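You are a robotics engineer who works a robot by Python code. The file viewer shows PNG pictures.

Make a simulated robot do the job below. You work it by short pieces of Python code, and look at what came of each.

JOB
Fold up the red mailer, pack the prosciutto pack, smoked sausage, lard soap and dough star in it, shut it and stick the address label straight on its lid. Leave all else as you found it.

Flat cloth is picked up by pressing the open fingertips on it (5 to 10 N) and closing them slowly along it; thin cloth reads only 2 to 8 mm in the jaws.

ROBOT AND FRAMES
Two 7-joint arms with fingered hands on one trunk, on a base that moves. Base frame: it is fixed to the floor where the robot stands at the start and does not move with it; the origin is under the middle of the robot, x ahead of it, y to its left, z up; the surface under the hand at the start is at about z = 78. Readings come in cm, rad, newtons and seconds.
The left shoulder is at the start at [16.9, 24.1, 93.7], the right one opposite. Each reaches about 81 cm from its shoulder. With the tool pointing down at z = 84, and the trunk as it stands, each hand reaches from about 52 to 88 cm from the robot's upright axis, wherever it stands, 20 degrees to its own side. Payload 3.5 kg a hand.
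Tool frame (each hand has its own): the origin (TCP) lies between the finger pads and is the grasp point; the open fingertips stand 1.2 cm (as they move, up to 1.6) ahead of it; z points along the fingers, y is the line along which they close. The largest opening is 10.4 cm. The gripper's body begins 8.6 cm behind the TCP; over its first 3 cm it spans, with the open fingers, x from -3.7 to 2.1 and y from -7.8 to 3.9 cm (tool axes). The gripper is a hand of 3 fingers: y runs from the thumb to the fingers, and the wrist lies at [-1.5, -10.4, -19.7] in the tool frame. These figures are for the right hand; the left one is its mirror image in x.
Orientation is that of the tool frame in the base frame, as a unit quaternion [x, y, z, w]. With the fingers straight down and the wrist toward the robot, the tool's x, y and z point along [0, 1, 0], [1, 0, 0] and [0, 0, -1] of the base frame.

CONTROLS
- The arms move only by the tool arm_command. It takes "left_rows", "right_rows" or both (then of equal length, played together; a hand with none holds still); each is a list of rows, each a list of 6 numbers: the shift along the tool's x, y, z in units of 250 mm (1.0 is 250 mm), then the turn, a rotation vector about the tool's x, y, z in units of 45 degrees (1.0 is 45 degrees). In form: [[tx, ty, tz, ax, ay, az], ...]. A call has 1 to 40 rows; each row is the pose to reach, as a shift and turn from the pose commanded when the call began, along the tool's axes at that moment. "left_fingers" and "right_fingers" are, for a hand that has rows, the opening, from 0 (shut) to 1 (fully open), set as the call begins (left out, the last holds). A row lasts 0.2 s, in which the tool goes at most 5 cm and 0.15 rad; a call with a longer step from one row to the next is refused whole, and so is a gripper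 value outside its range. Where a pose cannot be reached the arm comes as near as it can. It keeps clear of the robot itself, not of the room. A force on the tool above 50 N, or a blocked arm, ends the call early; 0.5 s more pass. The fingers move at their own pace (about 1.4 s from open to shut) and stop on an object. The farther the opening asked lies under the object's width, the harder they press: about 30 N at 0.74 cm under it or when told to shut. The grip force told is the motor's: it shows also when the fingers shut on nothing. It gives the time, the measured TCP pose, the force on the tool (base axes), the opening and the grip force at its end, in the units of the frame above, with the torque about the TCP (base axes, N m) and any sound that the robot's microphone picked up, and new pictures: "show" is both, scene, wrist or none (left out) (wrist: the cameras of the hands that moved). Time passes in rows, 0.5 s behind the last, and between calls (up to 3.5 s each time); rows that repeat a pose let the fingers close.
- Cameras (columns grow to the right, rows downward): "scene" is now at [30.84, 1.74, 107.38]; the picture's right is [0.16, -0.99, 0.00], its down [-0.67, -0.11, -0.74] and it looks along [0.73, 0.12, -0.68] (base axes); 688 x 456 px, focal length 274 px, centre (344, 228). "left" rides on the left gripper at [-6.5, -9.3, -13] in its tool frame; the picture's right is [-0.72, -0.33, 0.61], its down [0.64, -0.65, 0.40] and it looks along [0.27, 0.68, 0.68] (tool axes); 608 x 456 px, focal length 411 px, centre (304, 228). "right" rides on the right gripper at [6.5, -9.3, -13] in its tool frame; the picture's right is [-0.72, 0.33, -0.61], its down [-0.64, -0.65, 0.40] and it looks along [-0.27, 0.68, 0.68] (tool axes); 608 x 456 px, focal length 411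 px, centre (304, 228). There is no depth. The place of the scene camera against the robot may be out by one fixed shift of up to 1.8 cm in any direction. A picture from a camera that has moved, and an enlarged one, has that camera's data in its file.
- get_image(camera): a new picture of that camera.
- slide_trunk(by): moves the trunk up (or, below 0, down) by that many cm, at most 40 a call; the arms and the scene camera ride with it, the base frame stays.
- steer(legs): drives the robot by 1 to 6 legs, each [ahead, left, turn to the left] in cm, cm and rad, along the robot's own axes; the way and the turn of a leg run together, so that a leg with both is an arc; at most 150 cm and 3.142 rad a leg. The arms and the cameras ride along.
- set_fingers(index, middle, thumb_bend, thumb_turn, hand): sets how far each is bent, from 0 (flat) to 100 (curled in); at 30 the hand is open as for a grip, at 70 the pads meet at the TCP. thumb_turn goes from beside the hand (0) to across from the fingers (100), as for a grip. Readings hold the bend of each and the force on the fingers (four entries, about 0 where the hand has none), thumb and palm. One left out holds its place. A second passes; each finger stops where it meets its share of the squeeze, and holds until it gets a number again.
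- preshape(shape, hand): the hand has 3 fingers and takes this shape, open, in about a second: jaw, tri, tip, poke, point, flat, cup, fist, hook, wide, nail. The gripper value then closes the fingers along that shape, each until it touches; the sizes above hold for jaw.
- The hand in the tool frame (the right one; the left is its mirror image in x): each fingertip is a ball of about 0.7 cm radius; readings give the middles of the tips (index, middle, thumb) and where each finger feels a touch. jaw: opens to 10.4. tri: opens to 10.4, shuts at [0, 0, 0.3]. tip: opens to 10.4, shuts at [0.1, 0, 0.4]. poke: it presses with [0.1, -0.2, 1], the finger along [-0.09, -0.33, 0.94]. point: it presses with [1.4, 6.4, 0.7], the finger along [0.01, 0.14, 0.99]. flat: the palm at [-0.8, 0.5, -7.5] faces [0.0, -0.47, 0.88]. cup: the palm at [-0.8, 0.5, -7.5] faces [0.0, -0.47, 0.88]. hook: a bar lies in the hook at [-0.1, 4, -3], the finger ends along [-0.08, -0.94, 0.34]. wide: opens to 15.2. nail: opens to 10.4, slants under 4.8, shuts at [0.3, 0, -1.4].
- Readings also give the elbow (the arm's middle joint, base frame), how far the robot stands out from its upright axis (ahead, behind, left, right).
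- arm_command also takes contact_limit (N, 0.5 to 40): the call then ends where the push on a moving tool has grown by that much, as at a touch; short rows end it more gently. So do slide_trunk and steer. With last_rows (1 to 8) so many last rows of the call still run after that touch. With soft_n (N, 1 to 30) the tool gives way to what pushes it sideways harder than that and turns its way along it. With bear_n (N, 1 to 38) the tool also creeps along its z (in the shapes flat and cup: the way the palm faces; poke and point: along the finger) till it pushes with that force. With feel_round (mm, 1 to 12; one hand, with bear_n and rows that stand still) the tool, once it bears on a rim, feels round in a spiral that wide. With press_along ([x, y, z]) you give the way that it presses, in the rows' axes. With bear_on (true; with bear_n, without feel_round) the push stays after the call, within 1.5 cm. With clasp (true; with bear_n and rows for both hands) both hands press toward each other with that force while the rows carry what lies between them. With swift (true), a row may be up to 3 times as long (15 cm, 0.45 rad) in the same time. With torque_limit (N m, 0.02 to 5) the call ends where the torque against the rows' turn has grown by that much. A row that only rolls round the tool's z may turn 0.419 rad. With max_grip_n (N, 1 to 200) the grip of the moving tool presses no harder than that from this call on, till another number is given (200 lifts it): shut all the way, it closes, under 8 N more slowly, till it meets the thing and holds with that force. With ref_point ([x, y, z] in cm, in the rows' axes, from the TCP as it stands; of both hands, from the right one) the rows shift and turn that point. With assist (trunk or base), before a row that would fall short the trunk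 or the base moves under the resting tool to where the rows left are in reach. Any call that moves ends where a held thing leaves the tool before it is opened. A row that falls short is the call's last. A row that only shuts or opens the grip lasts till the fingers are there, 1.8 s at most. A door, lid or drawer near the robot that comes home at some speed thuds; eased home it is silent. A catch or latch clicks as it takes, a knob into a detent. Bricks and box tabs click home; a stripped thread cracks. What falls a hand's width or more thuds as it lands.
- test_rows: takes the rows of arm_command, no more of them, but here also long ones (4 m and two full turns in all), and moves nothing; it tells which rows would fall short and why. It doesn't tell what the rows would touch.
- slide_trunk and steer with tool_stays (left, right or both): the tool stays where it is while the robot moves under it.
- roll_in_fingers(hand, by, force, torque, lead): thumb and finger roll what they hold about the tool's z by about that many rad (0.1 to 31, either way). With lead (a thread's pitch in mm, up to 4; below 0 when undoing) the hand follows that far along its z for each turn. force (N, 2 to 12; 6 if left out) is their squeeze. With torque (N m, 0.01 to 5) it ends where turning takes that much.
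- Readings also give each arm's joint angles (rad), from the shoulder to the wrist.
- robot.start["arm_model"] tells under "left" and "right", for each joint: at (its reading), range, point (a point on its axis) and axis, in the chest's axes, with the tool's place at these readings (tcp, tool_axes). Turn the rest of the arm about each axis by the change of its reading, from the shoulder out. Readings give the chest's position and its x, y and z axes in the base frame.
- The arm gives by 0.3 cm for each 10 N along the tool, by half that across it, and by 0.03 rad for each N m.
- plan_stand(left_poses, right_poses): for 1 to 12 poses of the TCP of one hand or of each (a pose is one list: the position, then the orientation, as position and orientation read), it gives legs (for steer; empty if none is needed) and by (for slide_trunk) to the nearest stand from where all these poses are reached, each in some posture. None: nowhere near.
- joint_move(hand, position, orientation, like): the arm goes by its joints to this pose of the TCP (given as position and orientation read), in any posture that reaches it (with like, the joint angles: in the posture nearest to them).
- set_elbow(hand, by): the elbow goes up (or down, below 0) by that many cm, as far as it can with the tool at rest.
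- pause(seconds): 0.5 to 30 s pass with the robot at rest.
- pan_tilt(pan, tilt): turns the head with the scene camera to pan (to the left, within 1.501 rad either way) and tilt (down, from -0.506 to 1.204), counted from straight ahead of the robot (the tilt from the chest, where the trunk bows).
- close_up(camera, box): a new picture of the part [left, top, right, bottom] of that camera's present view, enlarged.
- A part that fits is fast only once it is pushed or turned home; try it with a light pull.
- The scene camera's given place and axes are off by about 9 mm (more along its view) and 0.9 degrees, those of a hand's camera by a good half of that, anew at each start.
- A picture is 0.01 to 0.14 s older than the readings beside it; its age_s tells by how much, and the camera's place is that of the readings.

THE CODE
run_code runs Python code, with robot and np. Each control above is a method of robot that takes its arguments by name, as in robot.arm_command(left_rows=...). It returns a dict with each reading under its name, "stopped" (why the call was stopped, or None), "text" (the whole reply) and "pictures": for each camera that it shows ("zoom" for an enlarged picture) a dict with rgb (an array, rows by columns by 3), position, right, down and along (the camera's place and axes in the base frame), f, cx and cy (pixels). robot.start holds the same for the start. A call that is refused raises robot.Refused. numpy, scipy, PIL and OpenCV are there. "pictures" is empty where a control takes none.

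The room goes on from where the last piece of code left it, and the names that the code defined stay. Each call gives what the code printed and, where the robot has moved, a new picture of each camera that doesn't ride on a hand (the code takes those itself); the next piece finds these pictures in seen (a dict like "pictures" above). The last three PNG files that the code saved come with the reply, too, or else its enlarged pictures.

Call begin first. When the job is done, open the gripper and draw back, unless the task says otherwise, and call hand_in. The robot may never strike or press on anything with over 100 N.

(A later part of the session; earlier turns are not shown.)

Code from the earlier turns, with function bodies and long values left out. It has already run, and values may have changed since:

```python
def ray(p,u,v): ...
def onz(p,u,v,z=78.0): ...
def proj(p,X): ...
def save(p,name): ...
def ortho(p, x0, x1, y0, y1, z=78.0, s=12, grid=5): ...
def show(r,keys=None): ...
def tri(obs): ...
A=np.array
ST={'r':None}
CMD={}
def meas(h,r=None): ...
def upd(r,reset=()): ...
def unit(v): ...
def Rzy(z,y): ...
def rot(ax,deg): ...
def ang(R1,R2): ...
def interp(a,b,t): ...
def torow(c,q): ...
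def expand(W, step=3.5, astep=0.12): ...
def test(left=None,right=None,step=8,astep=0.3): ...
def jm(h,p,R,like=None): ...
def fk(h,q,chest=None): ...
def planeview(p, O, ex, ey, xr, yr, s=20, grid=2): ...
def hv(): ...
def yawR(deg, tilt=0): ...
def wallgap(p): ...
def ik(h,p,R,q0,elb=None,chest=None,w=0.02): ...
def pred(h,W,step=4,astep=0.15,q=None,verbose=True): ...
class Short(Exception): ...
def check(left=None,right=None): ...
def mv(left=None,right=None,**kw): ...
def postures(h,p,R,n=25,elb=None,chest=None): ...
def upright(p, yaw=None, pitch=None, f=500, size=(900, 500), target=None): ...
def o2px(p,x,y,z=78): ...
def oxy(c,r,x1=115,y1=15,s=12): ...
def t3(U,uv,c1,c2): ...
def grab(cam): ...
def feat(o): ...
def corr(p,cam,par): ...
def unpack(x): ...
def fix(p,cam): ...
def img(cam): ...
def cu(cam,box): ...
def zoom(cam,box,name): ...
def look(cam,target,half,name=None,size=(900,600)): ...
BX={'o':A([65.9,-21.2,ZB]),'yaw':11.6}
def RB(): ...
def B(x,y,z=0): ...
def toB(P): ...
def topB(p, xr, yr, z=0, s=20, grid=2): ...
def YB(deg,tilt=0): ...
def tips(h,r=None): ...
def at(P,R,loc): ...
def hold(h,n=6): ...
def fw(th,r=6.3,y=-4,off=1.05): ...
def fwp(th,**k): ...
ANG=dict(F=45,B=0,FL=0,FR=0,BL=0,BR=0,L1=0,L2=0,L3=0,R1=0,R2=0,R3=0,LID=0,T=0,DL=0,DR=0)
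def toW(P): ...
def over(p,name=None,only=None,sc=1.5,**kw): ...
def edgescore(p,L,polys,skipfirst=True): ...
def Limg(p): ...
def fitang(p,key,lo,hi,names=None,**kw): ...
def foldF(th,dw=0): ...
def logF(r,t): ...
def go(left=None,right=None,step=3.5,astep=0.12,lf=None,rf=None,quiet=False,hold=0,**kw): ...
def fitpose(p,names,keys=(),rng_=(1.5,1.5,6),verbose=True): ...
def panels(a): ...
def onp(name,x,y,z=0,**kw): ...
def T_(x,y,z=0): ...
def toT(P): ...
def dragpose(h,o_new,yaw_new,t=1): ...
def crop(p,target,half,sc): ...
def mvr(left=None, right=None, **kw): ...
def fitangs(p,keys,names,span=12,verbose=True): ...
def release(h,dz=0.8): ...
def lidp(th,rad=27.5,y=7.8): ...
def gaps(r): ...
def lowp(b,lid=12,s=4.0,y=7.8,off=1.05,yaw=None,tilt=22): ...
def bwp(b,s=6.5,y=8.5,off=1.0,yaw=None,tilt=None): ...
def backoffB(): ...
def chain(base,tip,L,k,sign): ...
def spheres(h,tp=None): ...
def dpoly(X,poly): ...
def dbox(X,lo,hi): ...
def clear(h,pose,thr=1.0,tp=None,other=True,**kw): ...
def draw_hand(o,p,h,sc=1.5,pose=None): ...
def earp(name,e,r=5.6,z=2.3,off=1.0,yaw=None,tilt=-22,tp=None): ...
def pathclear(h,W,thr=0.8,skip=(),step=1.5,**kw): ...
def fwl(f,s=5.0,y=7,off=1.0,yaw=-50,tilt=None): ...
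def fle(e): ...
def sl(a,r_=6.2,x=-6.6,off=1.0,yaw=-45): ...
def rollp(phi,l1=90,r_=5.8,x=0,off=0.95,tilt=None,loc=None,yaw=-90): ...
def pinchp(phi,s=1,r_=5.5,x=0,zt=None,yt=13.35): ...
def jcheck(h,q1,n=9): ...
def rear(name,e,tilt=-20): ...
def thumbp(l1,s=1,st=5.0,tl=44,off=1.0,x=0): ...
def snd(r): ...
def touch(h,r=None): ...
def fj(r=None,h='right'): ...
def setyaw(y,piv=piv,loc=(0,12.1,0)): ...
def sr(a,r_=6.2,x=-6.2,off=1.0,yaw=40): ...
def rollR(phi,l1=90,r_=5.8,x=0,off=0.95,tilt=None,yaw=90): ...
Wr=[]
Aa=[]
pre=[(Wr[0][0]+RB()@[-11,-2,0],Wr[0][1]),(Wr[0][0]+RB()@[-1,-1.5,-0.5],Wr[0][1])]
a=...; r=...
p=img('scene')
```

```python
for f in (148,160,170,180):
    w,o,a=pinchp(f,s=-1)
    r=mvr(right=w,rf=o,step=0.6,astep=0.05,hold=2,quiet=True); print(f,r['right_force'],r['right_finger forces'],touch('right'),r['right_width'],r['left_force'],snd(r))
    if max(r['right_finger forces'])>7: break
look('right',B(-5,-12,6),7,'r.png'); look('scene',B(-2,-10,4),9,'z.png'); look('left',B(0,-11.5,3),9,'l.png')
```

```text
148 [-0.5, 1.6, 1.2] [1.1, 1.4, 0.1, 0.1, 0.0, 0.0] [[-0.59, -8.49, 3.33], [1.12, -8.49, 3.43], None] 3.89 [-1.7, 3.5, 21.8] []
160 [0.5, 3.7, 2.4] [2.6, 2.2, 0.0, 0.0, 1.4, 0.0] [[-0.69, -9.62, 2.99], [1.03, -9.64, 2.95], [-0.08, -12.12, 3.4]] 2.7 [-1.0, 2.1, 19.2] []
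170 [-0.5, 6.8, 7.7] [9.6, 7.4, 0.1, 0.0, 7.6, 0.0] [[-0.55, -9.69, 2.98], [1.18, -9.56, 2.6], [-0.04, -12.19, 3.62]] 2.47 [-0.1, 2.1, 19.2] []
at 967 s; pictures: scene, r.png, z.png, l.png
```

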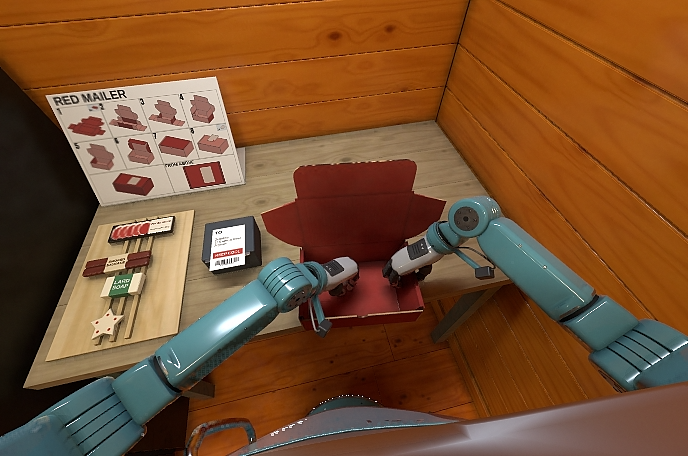

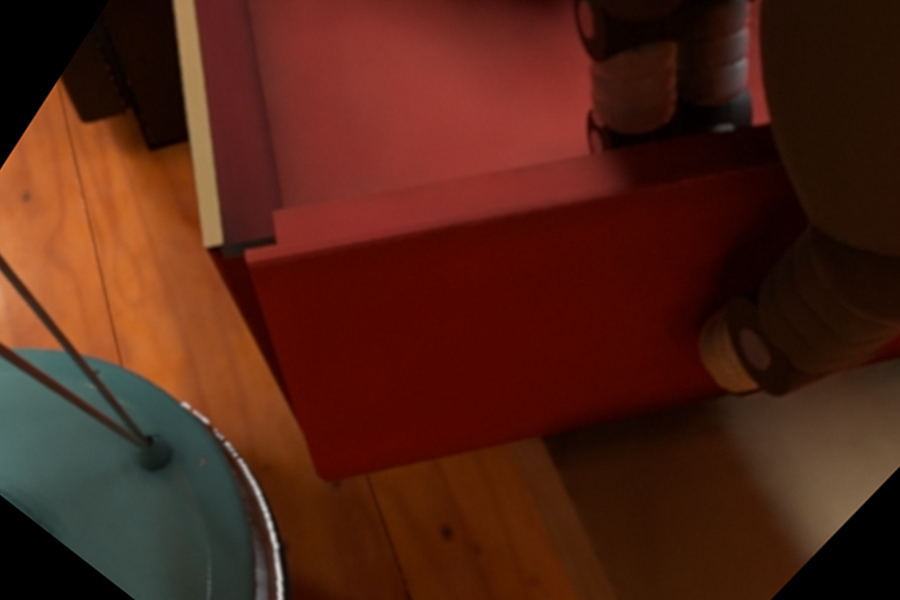

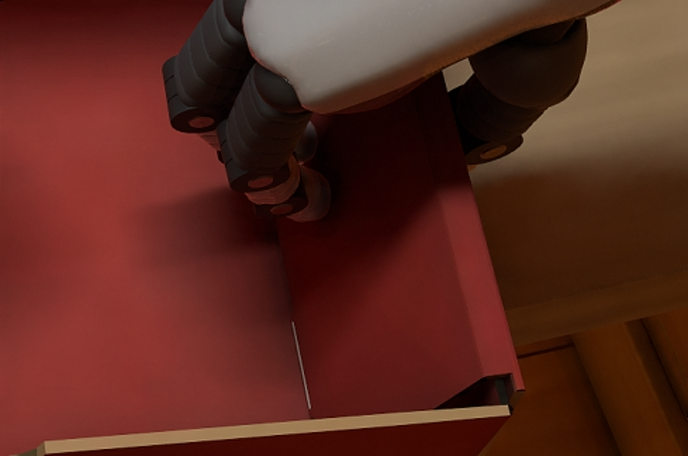

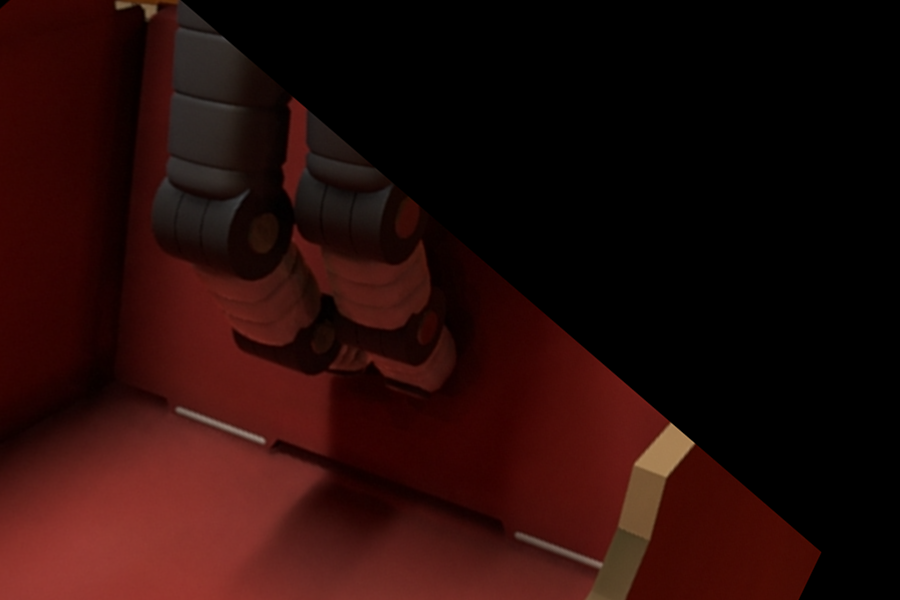

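```python
p0,R0=CMD['right']
for k in range(4):
    p0=p0+RB()@[0,-0.05,0.25]
    r=mvr(right=(p0,R0),step=0.3,hold=2,quiet=True); print(k,r['right_force'],r['right_finger forces'],touch('right'),r['right_width'],r['left_force'],snd(r))
    if r['right_width']<2.0: break
look('scene',B(-2,-10,4),9,'z.png'); look('left',B(0,-11.5,3),9,'l.png')
```

```text
0 [-0.2, 6.2, 4.4] [8.4, 6.2, 0.1, 0.0, 7.5, 0.0] [[-0.62, -9.88, 3.05], [1.14, -9.95, 2.72], [-0.15, -12.48, 3.66]] 2.39 [-0.7, 0.4, 18.8] []
1 [1.9, 6.6, -0.6] [7.6, 5.4, 0.0, 0.0, 6.3, 0.0] [[-0.59, -9.97, 2.81], [1.17, -9.96, 2.75], [-0.06, -12.41, 3.58]] 2.39 [-1.6, -0.3, 19.4] []
2 [1.2, 7.4, -3.1] [7.2, 5.1, 0.0, 0.1, 5.8, 0.0] [[-0.52, -10.05, 2.89], [1.12, -10.0, 2.71], [-0.16, -12.46, 3.65]] 2.4 [-0.9, -0.4, 20.3] []
3 [1.2, 5.2, -6.3] [6.1, 4.0, 0.0, 0.0, 5.6, 0.1] [[-0.82, -10.31, 3.0], [1.05, -10.25, 2.98], [-0.17, -12.7, 3.81]] 2.4 [0.1, -1.8, 19.0] []
at 970 s; pictures: scene, z.png, l.png
```

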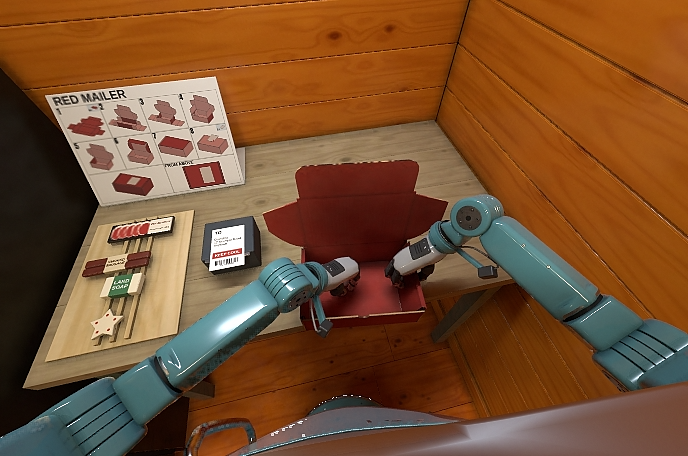

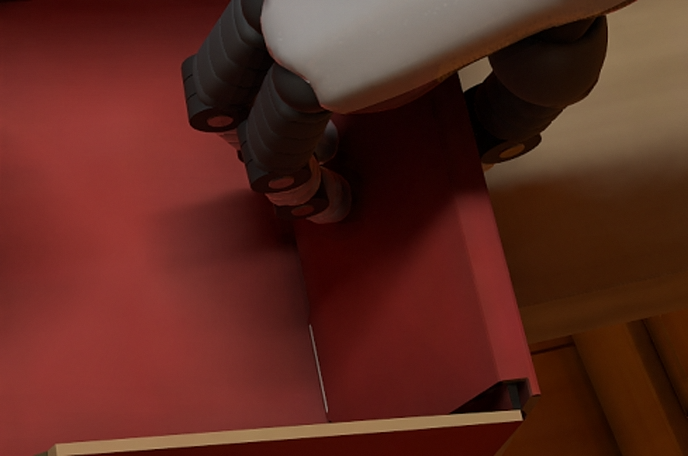

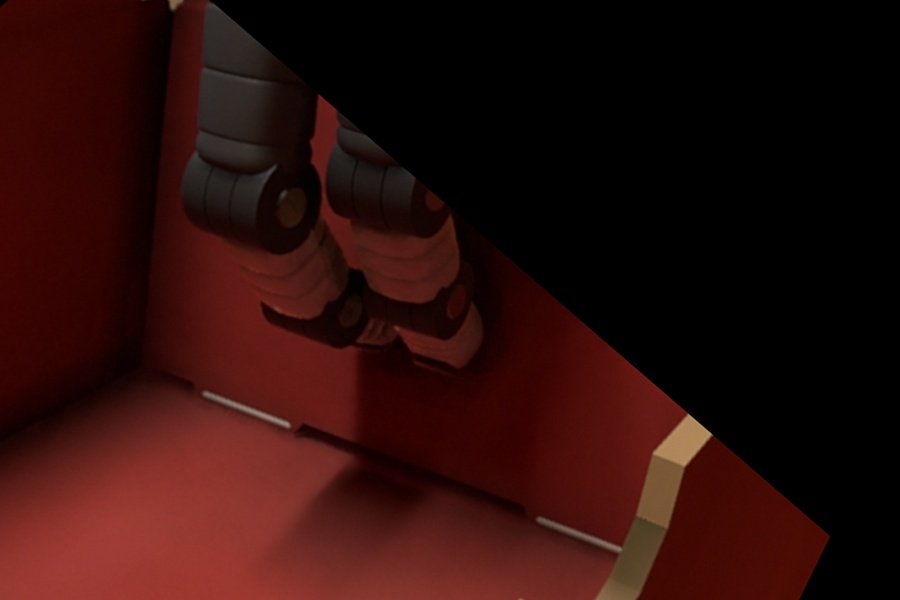

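```python
p0,R0=CMD['right']
p0=p0+RB()@[0,0.25,-0.5]
r=mvr(right=(p0,R0),step=0.3,hold=2,quiet=True); print(r['right_force'],r['right_finger forces'],touch('right'),r['right_width'],r['left_force'],snd(r))
for N in (16,20,25):
    r=mvr(right=(p0,R0),hold=4,rf=0.0,max_grip_n=N,quiet=True); print(N,r['right_force'],r['right_finger forces'],touch('right'),r['right_width'],r['left_force'],snd(r))
    if r['right_width']<2.0: break
look('scene',B(-2,-10,4),9,'z.png'); look('left',B(0,-11.5,3),9,'l.png')
```

```text
[0.4, 3.6, 3.1] [6.6, 4.1, 0.0, 0.0, 7.8, 0.1] [[-0.73, -10.2, 3.08], [1.01, -10.16, 2.97], [-0.19, -12.6, 3.83]] 2.45 [-1.0, -3.0, 20.2] []
16 [-0.6, 3.1, 2.2] [9.7, 5.7, 0.1, 0.1, 12.2, 0.1] [[-0.76, -10.15, 3.15], [1.14, -10.06, 2.95], [-0.24, -12.57, 3.79]] 2.41 [-0.5, -3.3, 20.3] []
20 [1.6, 1.5, 3.4] [9.7, 5.7, 0.1, 0.0, 14.6, 0.1] [[-0.73, -10.47, 3.21], [1.0, -10.54, 3.05], [-0.18, -12.63, 3.93]] 2.25 [-0.4, -3.8, 22.3] []
25 [-1.5, -2.4, 3.1] [11.6, 4.8, 0.1, 0.0, 18.7, 0.1] [[-0.7, -10.97, 3.23], [0.95, -10.93, 3.19], [-0.26, -12.56, 3.7]] 1.76 [0.2, -2.3, 20.3] []
at 976 s; pictures: scene, z.png, l.png
```

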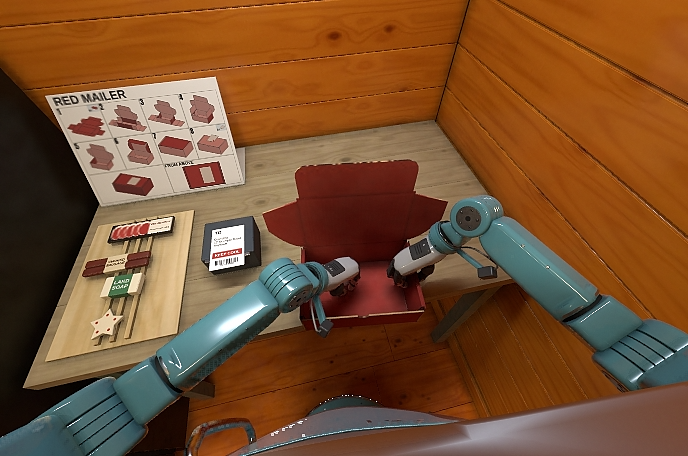

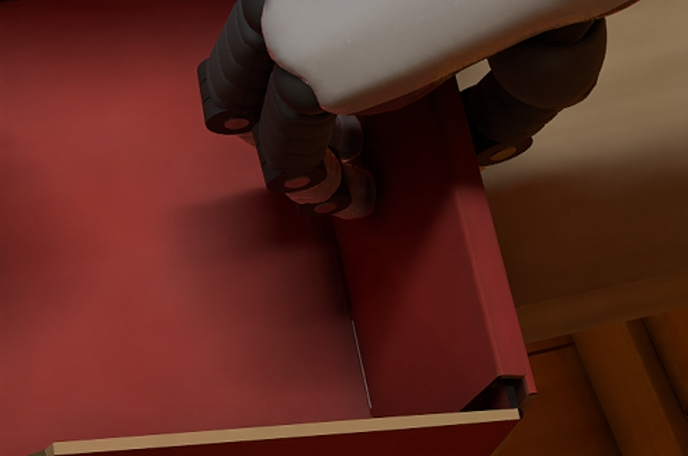

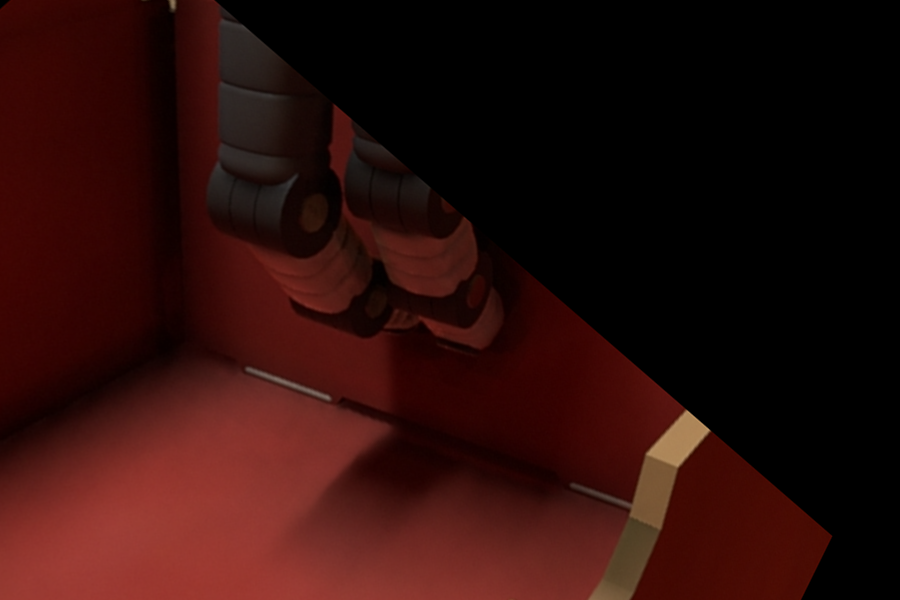

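```python
for k in range(4):
    p0,R0=CMD['right']; dy=-0.2 if ST['r']['right_force'][1]<1 else 0
    r=mvr(right=(p0+RB()@[0,dy,0],R0),hold=3,rf=0.0,max_grip_n=25,quiet=True); print(k,r['right_force'],r['right_finger forces'],touch('right'),r['right_width'],r['left_force'],snd(r))
    if r['right_width']<1.1 or snd(r): break
look('scene',B(-2,-10,4),9,'z.png'); look('left',B(0,-11.5,3),9,'l.png')
```

```text
0 [0.1, -3.1, 1.6] [12.3, 5.2, 0.0, 0.1, 20.1, 0.1] [[-0.97, -11.59, 3.48], [0.92, -11.53, 3.46], [-0.33, -12.54, 3.87]] 1.12 [0.1, -3.0, 20.3] []
1 [-0.2, -0.1, 2.1] [13.1, 5.8, 0.0, 0.1, 19.7, 0.0] [[-0.84, -11.66, 3.34], [0.95, -11.72, 3.49], [-0.22, -12.43, 3.82]] 1.13 [0.0, -1.6, 19.8] []
2 [-1.0, 2.2, 1.4] [14.3, 6.7, 0.1, 0.0, 19.1, 0.0] [[-0.81, -11.46, 3.28], [1.03, -11.45, 3.32], [-0.26, -12.42, 3.78]] 1.08 [0.2, -2.2, 18.6] []
at 980 s; pictures: scene, z.png, l.png
```

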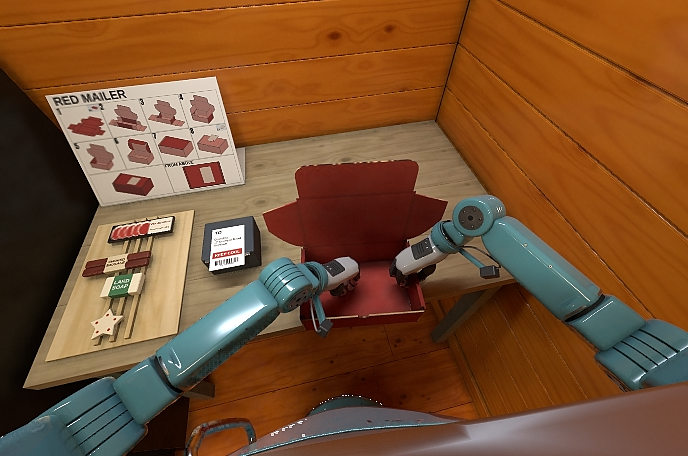

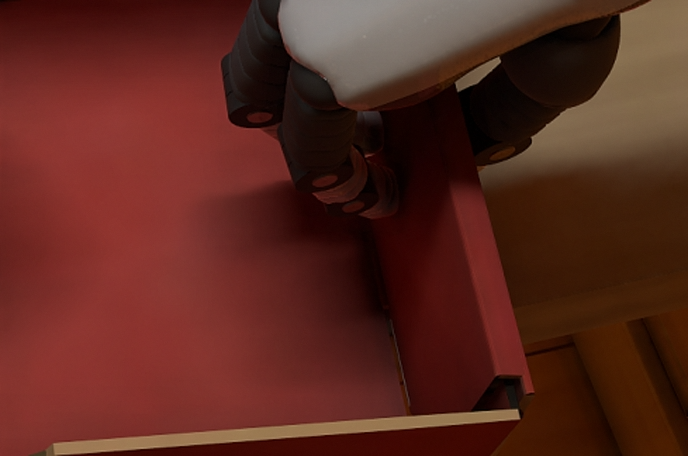

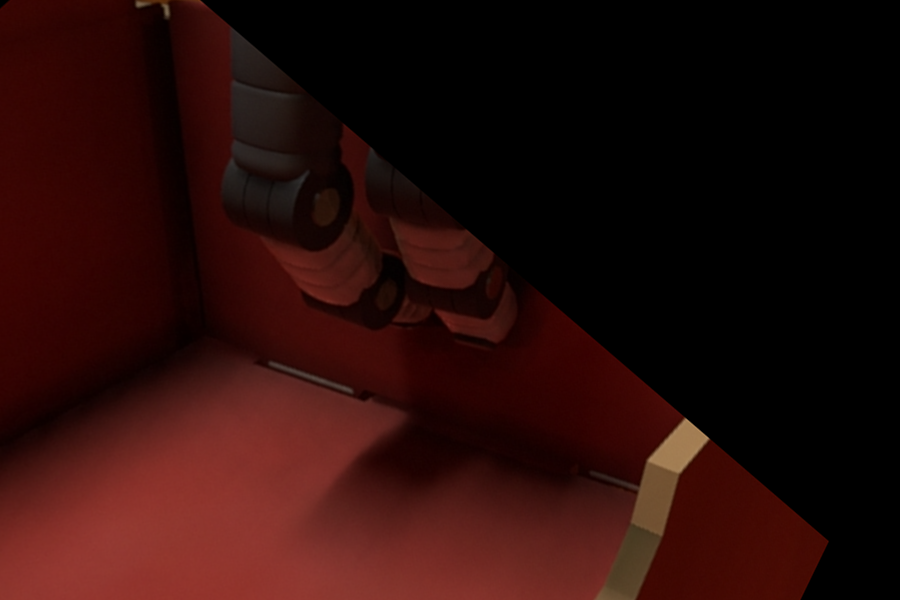

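```python
for k in range(6):
    p0,R0=CMD['right']
    r=mvr(right=(p0+[0,0,-0.2],R0),hold=2,quiet=True); print(k,r['right_force'],r['right_finger forces'],touch('right'),r['right_width'],r['left_force'],snd(r))
    if snd(r) or r['right_force'][2]>24: break
look('scene',B(-2,-10,4),9,'z.png'); look('left',B(0,-11.5,3),9,'l.png')
```

```text
0 [-0.8, 2.0, 5.2] [14.9, 7.0, 0.0, 0.1, 19.5, 0.0] [[-0.92, -11.45, 3.27], [0.87, -11.47, 3.37], [-0.25, -12.39, 3.75]] 1.08 [-0.4, -2.5, 19.5] []
1 [-2.1, 1.7, 6.9] [14.8, 7.5, 0.0, 0.0, 20.6, 0.1] [[-0.61, -11.56, 3.21], [0.93, -11.52, 3.21], [-0.19, -12.5, 3.54]] 1.2 [0.1, -2.5, 19.4] []
2 [-3.5, 1.1, 12.2] [15.2, 7.5, 0.0, 0.1, 21.5, 0.0] [[-0.6, -11.55, 3.06], [0.82, -11.63, 3.04], [-0.19, -12.52, 3.48]] 1.21 [-0.3, -2.0, 20.5] []
3 [-4.1, 1.1, 14.8] [15.3, 7.5, 0.1, 0.1, 22.3, 0.0] [[-0.5, -11.66, 3.17], [1.06, -11.56, 3.1], [-0.11, -12.44, 3.55]] 1.21 [-0.4, -2.2, 19.4] []
4 [-4.5, 0.8, 18.3] [15.7, 7.2, 0.1, 0.1, 22.8, 0.1] [[-0.56, -11.63, 3.07], [0.94, -11.62, 3.25], [-0.23, -12.56, 3.51]] 1.25 [-0.5, -2.9, 21.5] []
OFF (kept) right 0.83 cm 0.008 rad
5 [-6.2, 1.3, 21.6] [16.7, 7.6, 0.0, 0.0, 22.9, 0.1] [[-0.66, -11.6, 3.07], [0.8, -11.61, 3.13], [-0.22, -12.54, 3.44]] 1.27 [1.2, -2.5, 21.1] []
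at 984 s; pictures: scene, z.png, l.png
```

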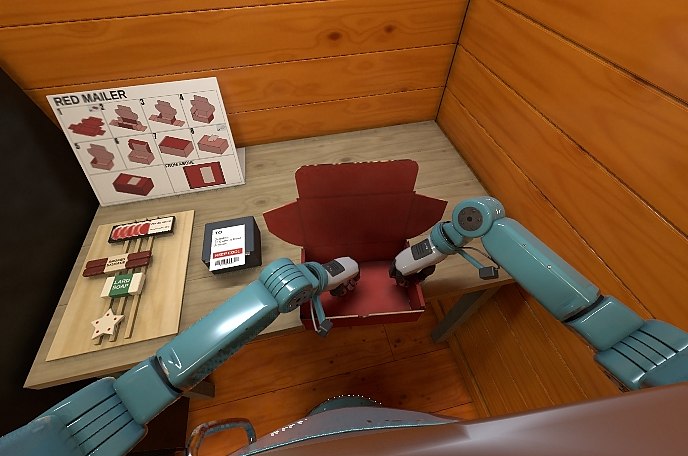

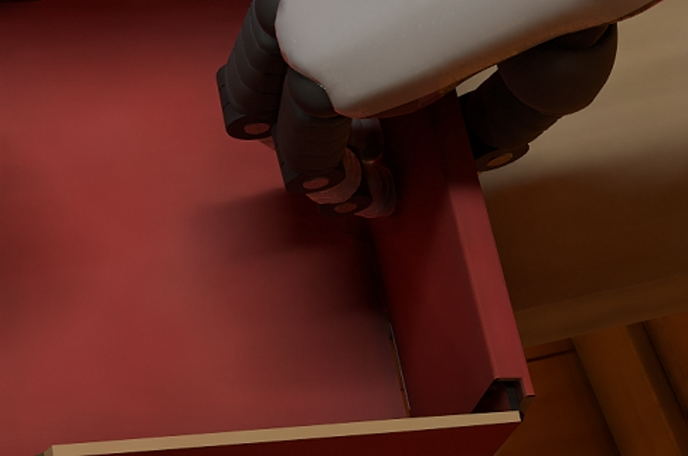

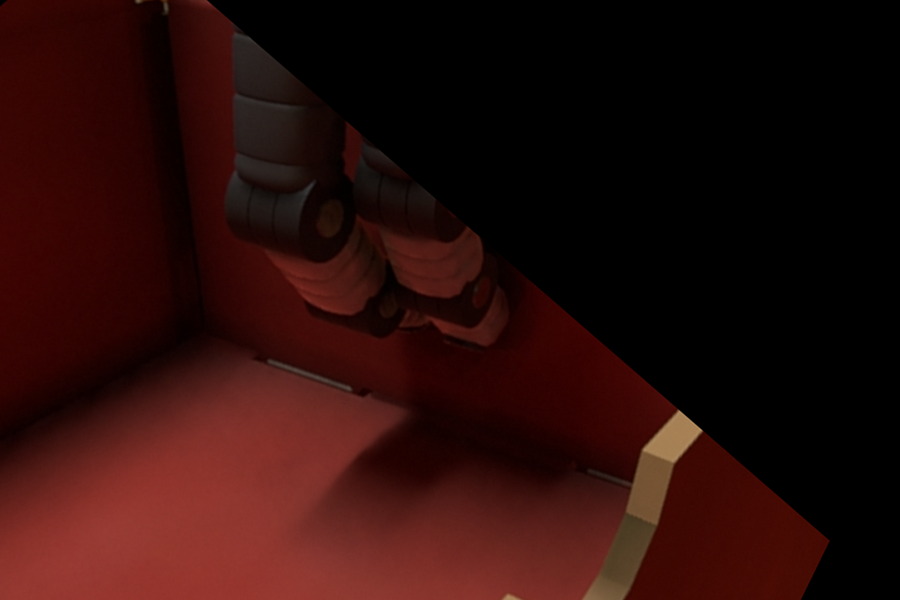

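```python
for k in range(4):
    p0,R0=CMD['right']
    r=mvr(right=(p0,rot(RB()[:,0],-3.5)@R0),hold=2,quiet=True); print(k,r['right_force'],r['right_wrist_torque'],r['right_finger forces'],touch('right'),r['right_width'],snd(r))
    if snd(r) or r['right_force'][2]>30: break
look('scene',B(-2,-10,4),9,'z.png'); look('left',B(0,-11.5,3),9,'l.png')
```

```text
OFF (kept) right 0.86 cm 0.012 rad
0 [-2.7, 1.2, 20.5] [0.1, 0.0, 0.02] [16.8, 7.1, 0.1, 0.1, 22.6, 0.1] [[-0.59, -11.46, 3.05], [0.87, -11.61, 3.18], [-0.19, -12.5, 3.47]] 1.32 ['heard: click, click']
at 985 s; pictures: scene, z.png, l.png
```

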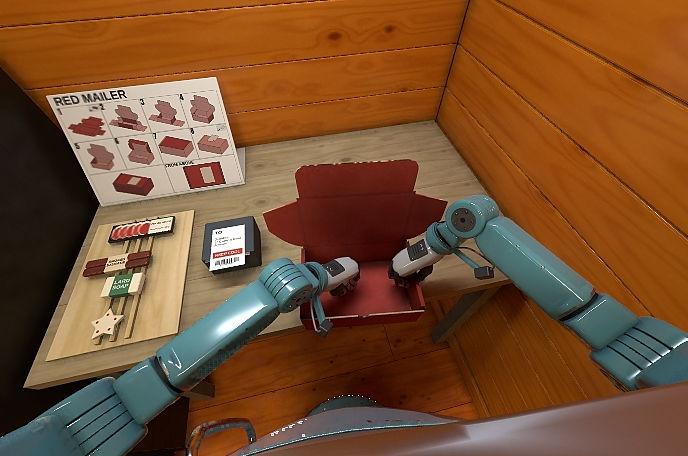

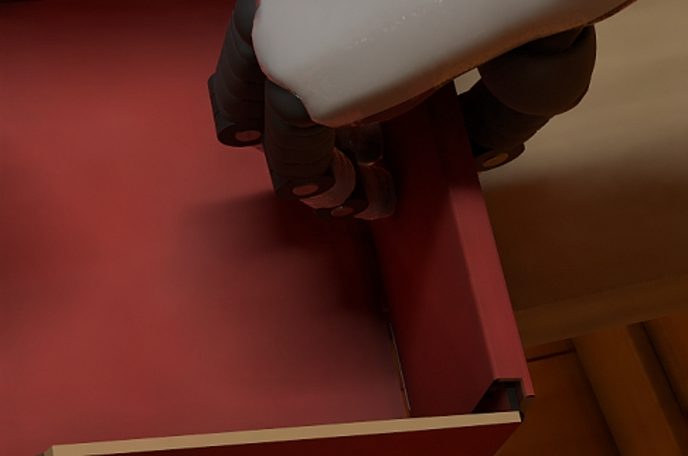

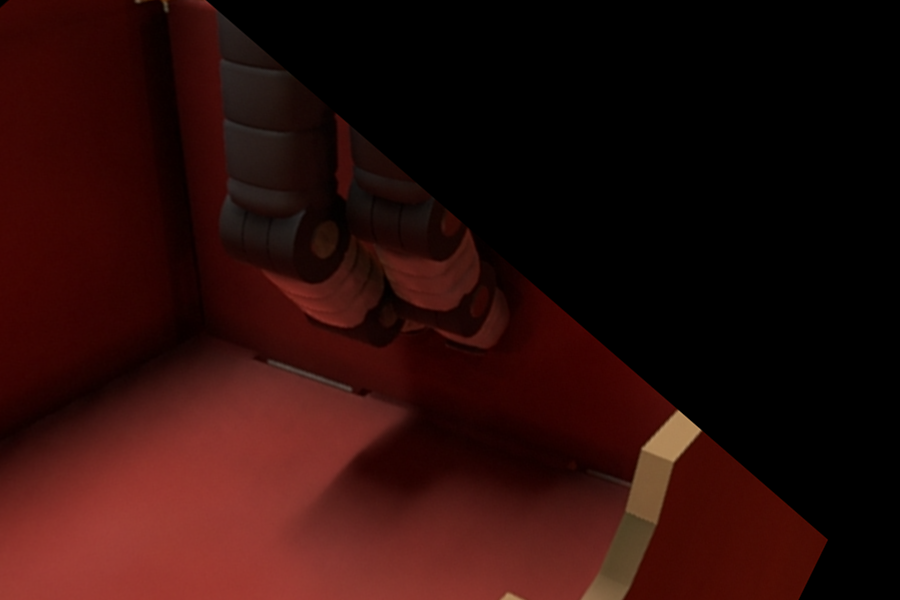

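```python
for k in range(2):
    p0,R0=CMD['right']
    r=mvr(right=(p0,rot(RB()[:,0],-3.5)@R0),hold=2,quiet=True); print(k,r['right_force'],r['right_wrist_torque'],r['right_finger forces'],touch('right'),r['right_width'],snd(r))
look('left',B(3,-11.5,1),4,'l.png')
p0,R0=CMD['right']
r=mvr(right=(p0+[0,0,0.55],R0),step=0.2,hold=1,quiet=True); print(r['right_force'],snd(r))
r=mvr(right=CMD['right'],hold=4,rf=0.3,max_grip_n=200,quiet=True); print(r['right_force'],r['right_finger forces'],snd(r)); CMD['right']=meas('right')
look('scene',B(-2,-10,4),9,'z.png'); look('left',B(3,-11.5,1),4,'l2.png')
```

```text
OFF (kept) right 0.87 cm 0.014 rad
0 [-3.3, 1.9, 20.7] [0.1, 0.01, -0.05] [17.4, 7.3, 0.1, 0.0, 22.4, 0.0] [[-0.6, -11.55, 2.97], [0.91, -11.53, 3.0], [-0.14, -12.5, 3.56]] 1.32 []
1 [-2.0, 3.4, 18.6] [0.24, 0.0, 0.01] [17.2, 9.3, 0.0, 0.0, 22.7, 0.1] [[-0.7, -11.46, 2.89], [0.91, -11.53, 2.55], [-0.21, -12.52, 3.42]] 1.31 []
[-2.7, 3.4, 8.0] []
[0.1, 1.0, -0.3] [0.1, 0.0, 0.0, 0.0, 0.0, 0.0] ['heard: click, click, click, click']
at 990 s; pictures: scene, l.png, z.png, l2.png
```

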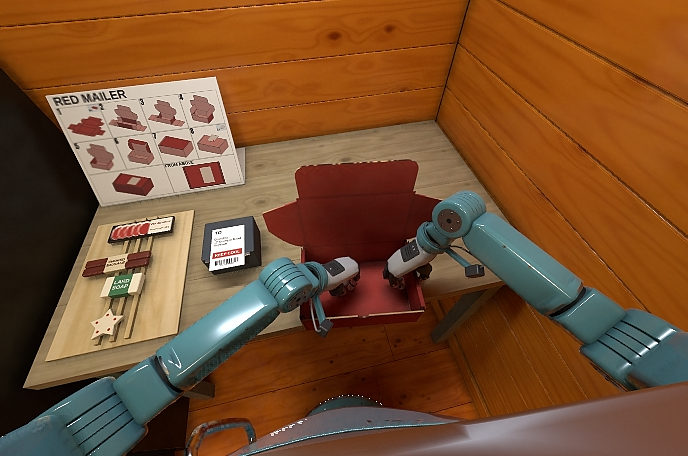

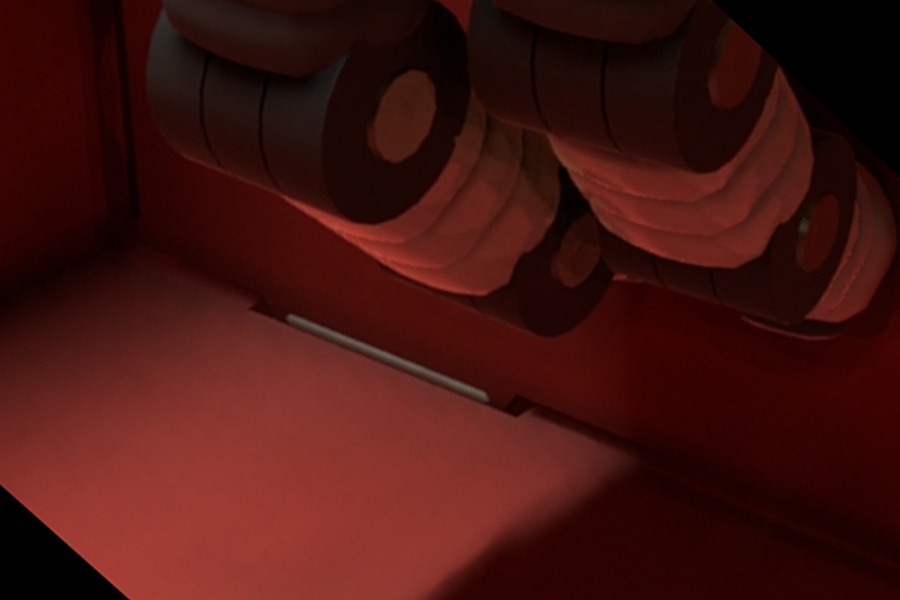

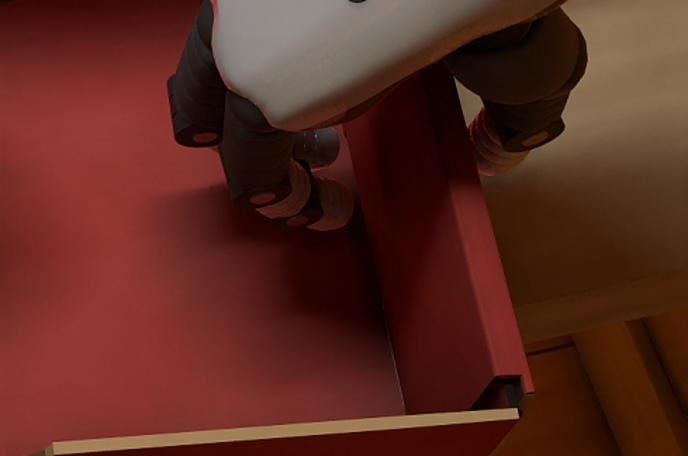

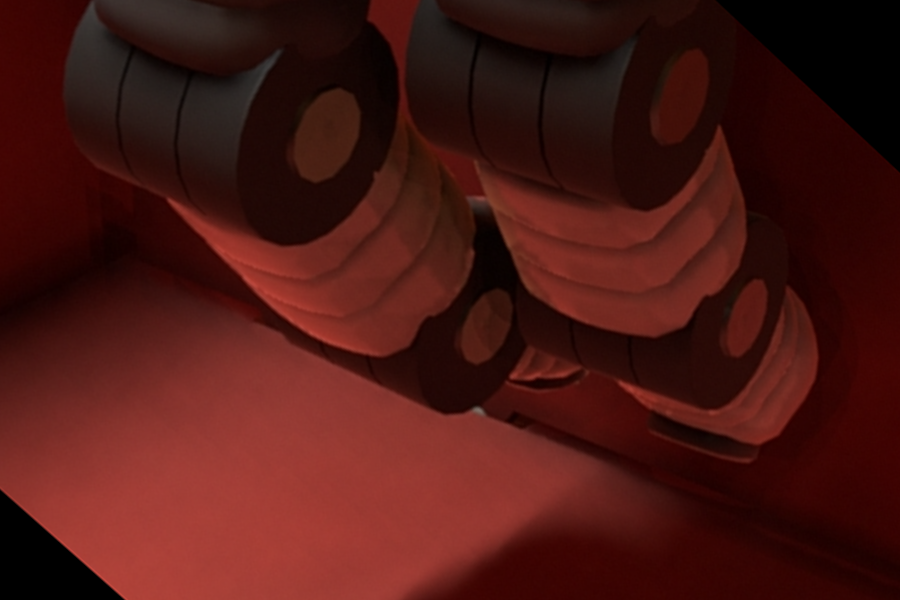

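```python
p0,R0=CMD['right']
r=mvr(right=(p0+[0,0,10],R0),step=1.5,quiet=True); print(snd(r),gaps(r))
look('left',B(4,-11.5,0.5),3,'l.png')
look('scene',B(-6,-11.5,6),3.5,'z.png')
look('scene',B(-6,11.5,6),3.5,'z2.png')
```

```text
resync right 0.57 0.016
[] (np.float64(19.4), np.float64(32.4))
at 992 s; pictures: scene, l.png, z.png, z2.png
```

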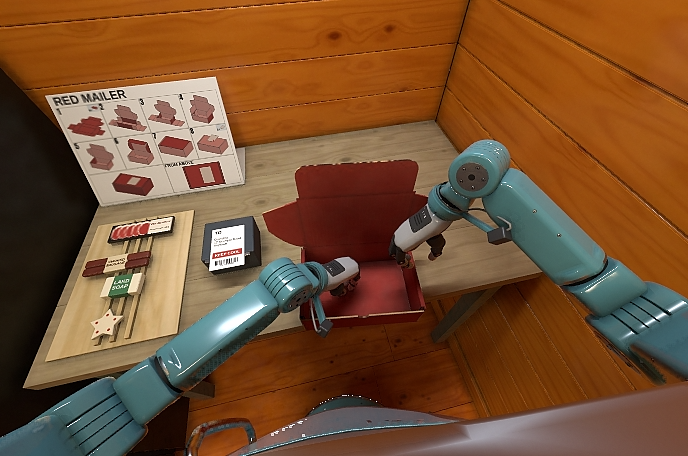

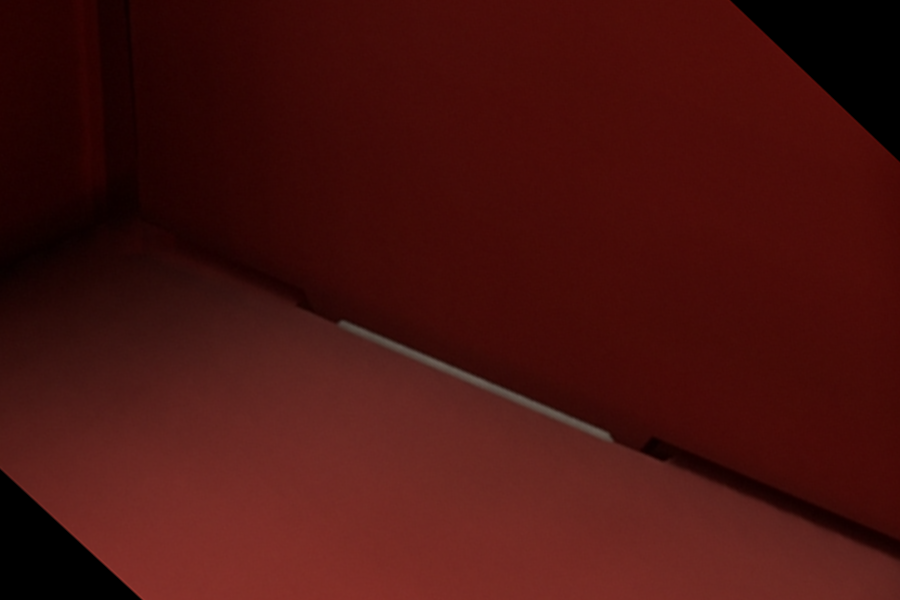

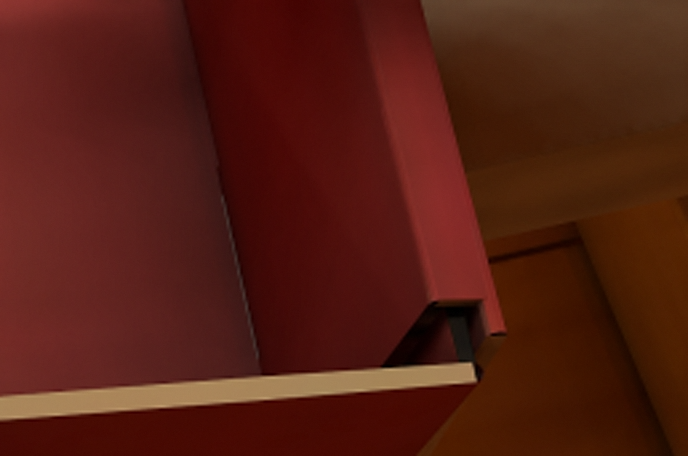

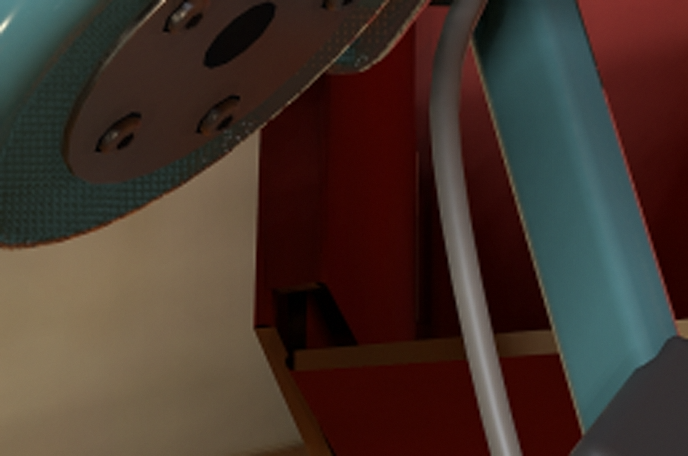

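```python
p=img('scene'); ANG.update(R1=90,R2=88,R3=92); fitpose(p,['R1','R3','LID','T','DR','DL','F'],rng_=(0.4,0.6,1)); over(p,'s.png',sc=2)
p0,R0=CMD['right']
R_=YB(90,14)
r=mvr(right=(B(1,-13,16),R_),step=2,quiet=True)
r=robot.set_fingers(thumb_bend=8,hand='right'); upd(r)
r=robot.set_fingers(index=86,middle=92,hand='right'); upd(r)
r=robot.set_fingers(index=86,middle=92,hand='right'); upd(r)
J=A(fj()); PD=(J[0][3]+J[0][2])/2; print(r['right_bend'],J[0].round(2))
q=at(B(1,-11.7,9.0),R_,PD); print(toB(J[0][2:]@R_.T+q[0]).round(2),clear('right',q,1.5),check(right=q)[0])
```

```text
fit [57.25 -9.91 78.3 ] -2.9 {} score 0.36
[86.0, 92.0, 2.0, 100.0] [[ 1.    3.2  -7.9 ]
 [ 0.61  2.31 -3.3 ]
 [ 0.38 -0.1  -2.35]
 [ 0.32 -1.59 -2.93]]
[[  0.97 -10.91   8.9 ]
 [  1.03 -12.49   9.1 ]] {'BR': 'index3 1.4', 'R1': 'index3 0.3', 'R3': 'index3 0.1'} True
at 997 s; pictures: scene, s.png
```

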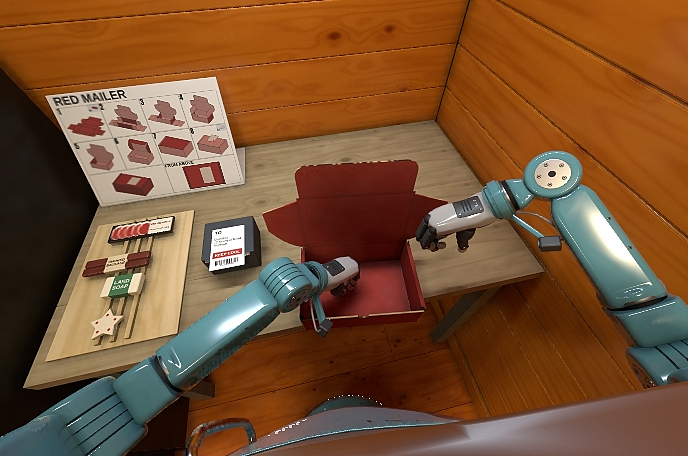

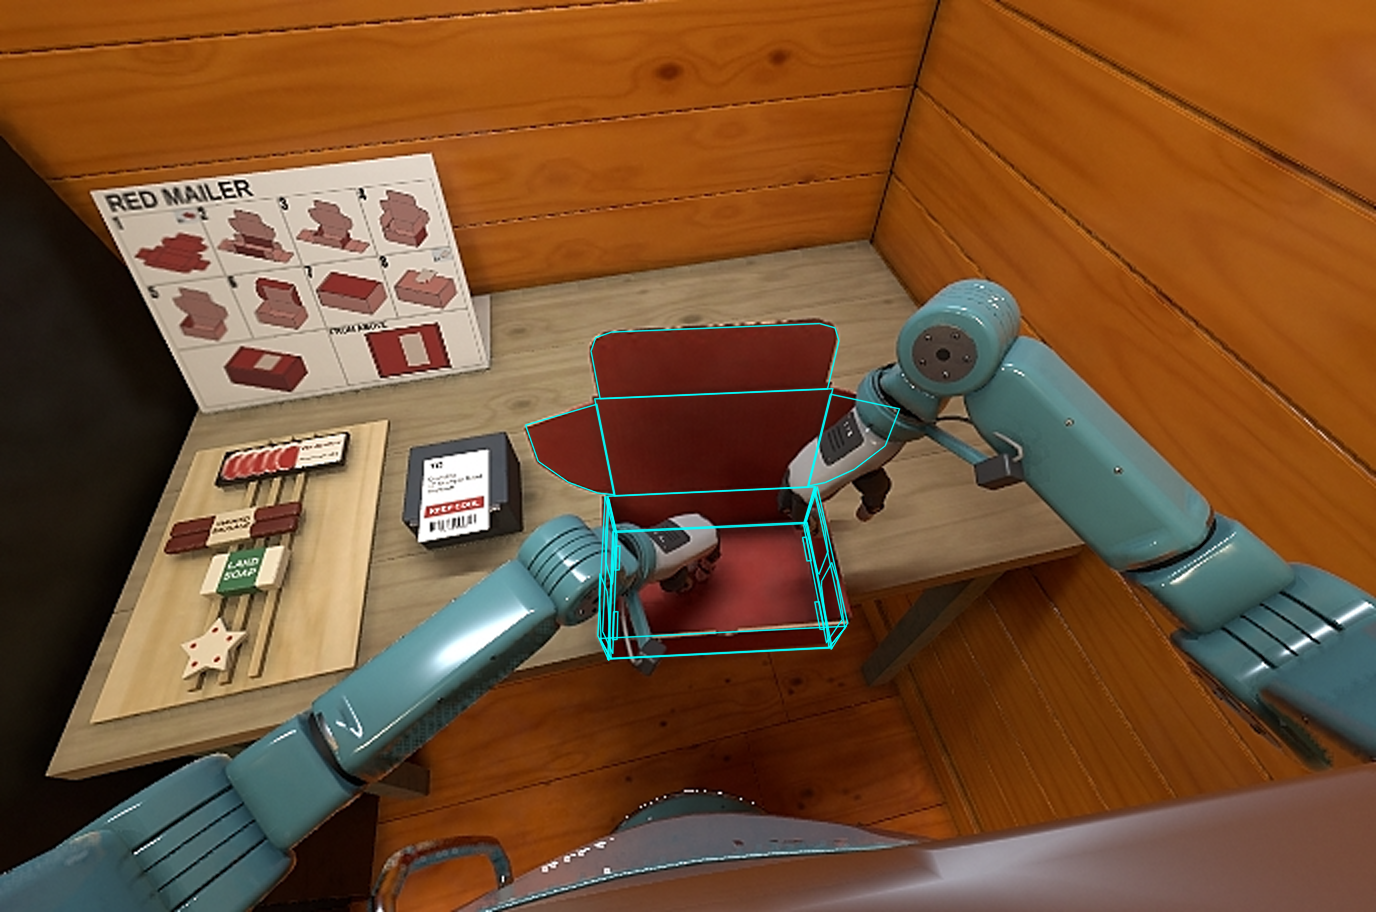

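```python
BX['o']=A([57.41,-9.91,78.3]); BX['yaw']=-1.3
R_=YB(90,16)
r=mvr(right=[at(B(1,-11.75,10.2),R_,PD)],step=1.5,quiet=True)
r=go(right=(CMD['right'][0]+[0,0,-1.8],R_),step=0.2,contact_limit=4,quiet=True); print(touch('right'))
for k in range(8):
    p0,R0=CMD['right']
    r=mvr(right=(p0+[0,0,-0.2],R0),step=0.25,hold=1,quiet=True)
    print(k,touch('right')[:1],r['right_force'],r['left_force'],snd(r))
    if r['right_force'][2]>19: break
look('left',B(4,-11.5,0.5),3,'l.png')
r=mvr(right=(CMD['right'][0]+[0,0,2.5],R0),step=0.25,hold=1,quiet=True); print(snd(r))
look('left',B(4,-11.5,0.5),3,'l2.png')
```

```text
STOPPED: stopped in row 9 (right hand): the force on the tool changed by as much as was asked; the commanded pose now lies on the row's line, as far along as the tool got
L p=[57.97 -7.02 79.54] F=[-2.  -0.8 23.4] w=0.48 ff=[ 0.   0.   0.   0.  22.2  0. ] elb=[ 33.63  24.81 100.83]
R p=[ 58.3  -19.99  84.91] F=[-0.4 -1.2  4. ] w=4.79 ff=[4.3 0.  0.1 0.  0.  0. ] elb=[ 32.19 -41.03 102.32]
right joints allow a turn about the tool's z of: [1.571, -2.269]
stops so far: 1
stopped in row 9 (right hand): the force on the tool changed by as much as was asked; the commanded pose now lies on the row's line, as far along as the tool got
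[[0.58, -11.68, 8.15], None, None]
0 [[0.77, -11.82, 8.29]] [-2.4, 2.0, 6.6] [-0.8, -2.4, 17.7] []
1 [[0.55, -11.69, 8.17]] [-1.0, 3.6, 9.5] [-0.3, -1.8, 21.0] []
2 [[0.63, -11.58, 8.16]] [0.2, -4.2, 10.1] [-0.2, -1.2, 19.6] []
3 [[0.77, -11.55, 8.09]] [0.8, -2.0, 15.4] [-0.1, -1.4, 20.0] []
4 [[0.66, -11.85, 7.91]] [0.2, 2.5, 15.1] [0.6, -2.6, 18.9] []
OFF (kept) right 0.97 cm 0.002 rad
5 [[0.8, -11.83, 8.27]] [-0.6, -0.3, 20.7] [-0.4, -1.9, 19.3] []
[]
at 1010 s; pictures: scene, l.png, l2.png
```

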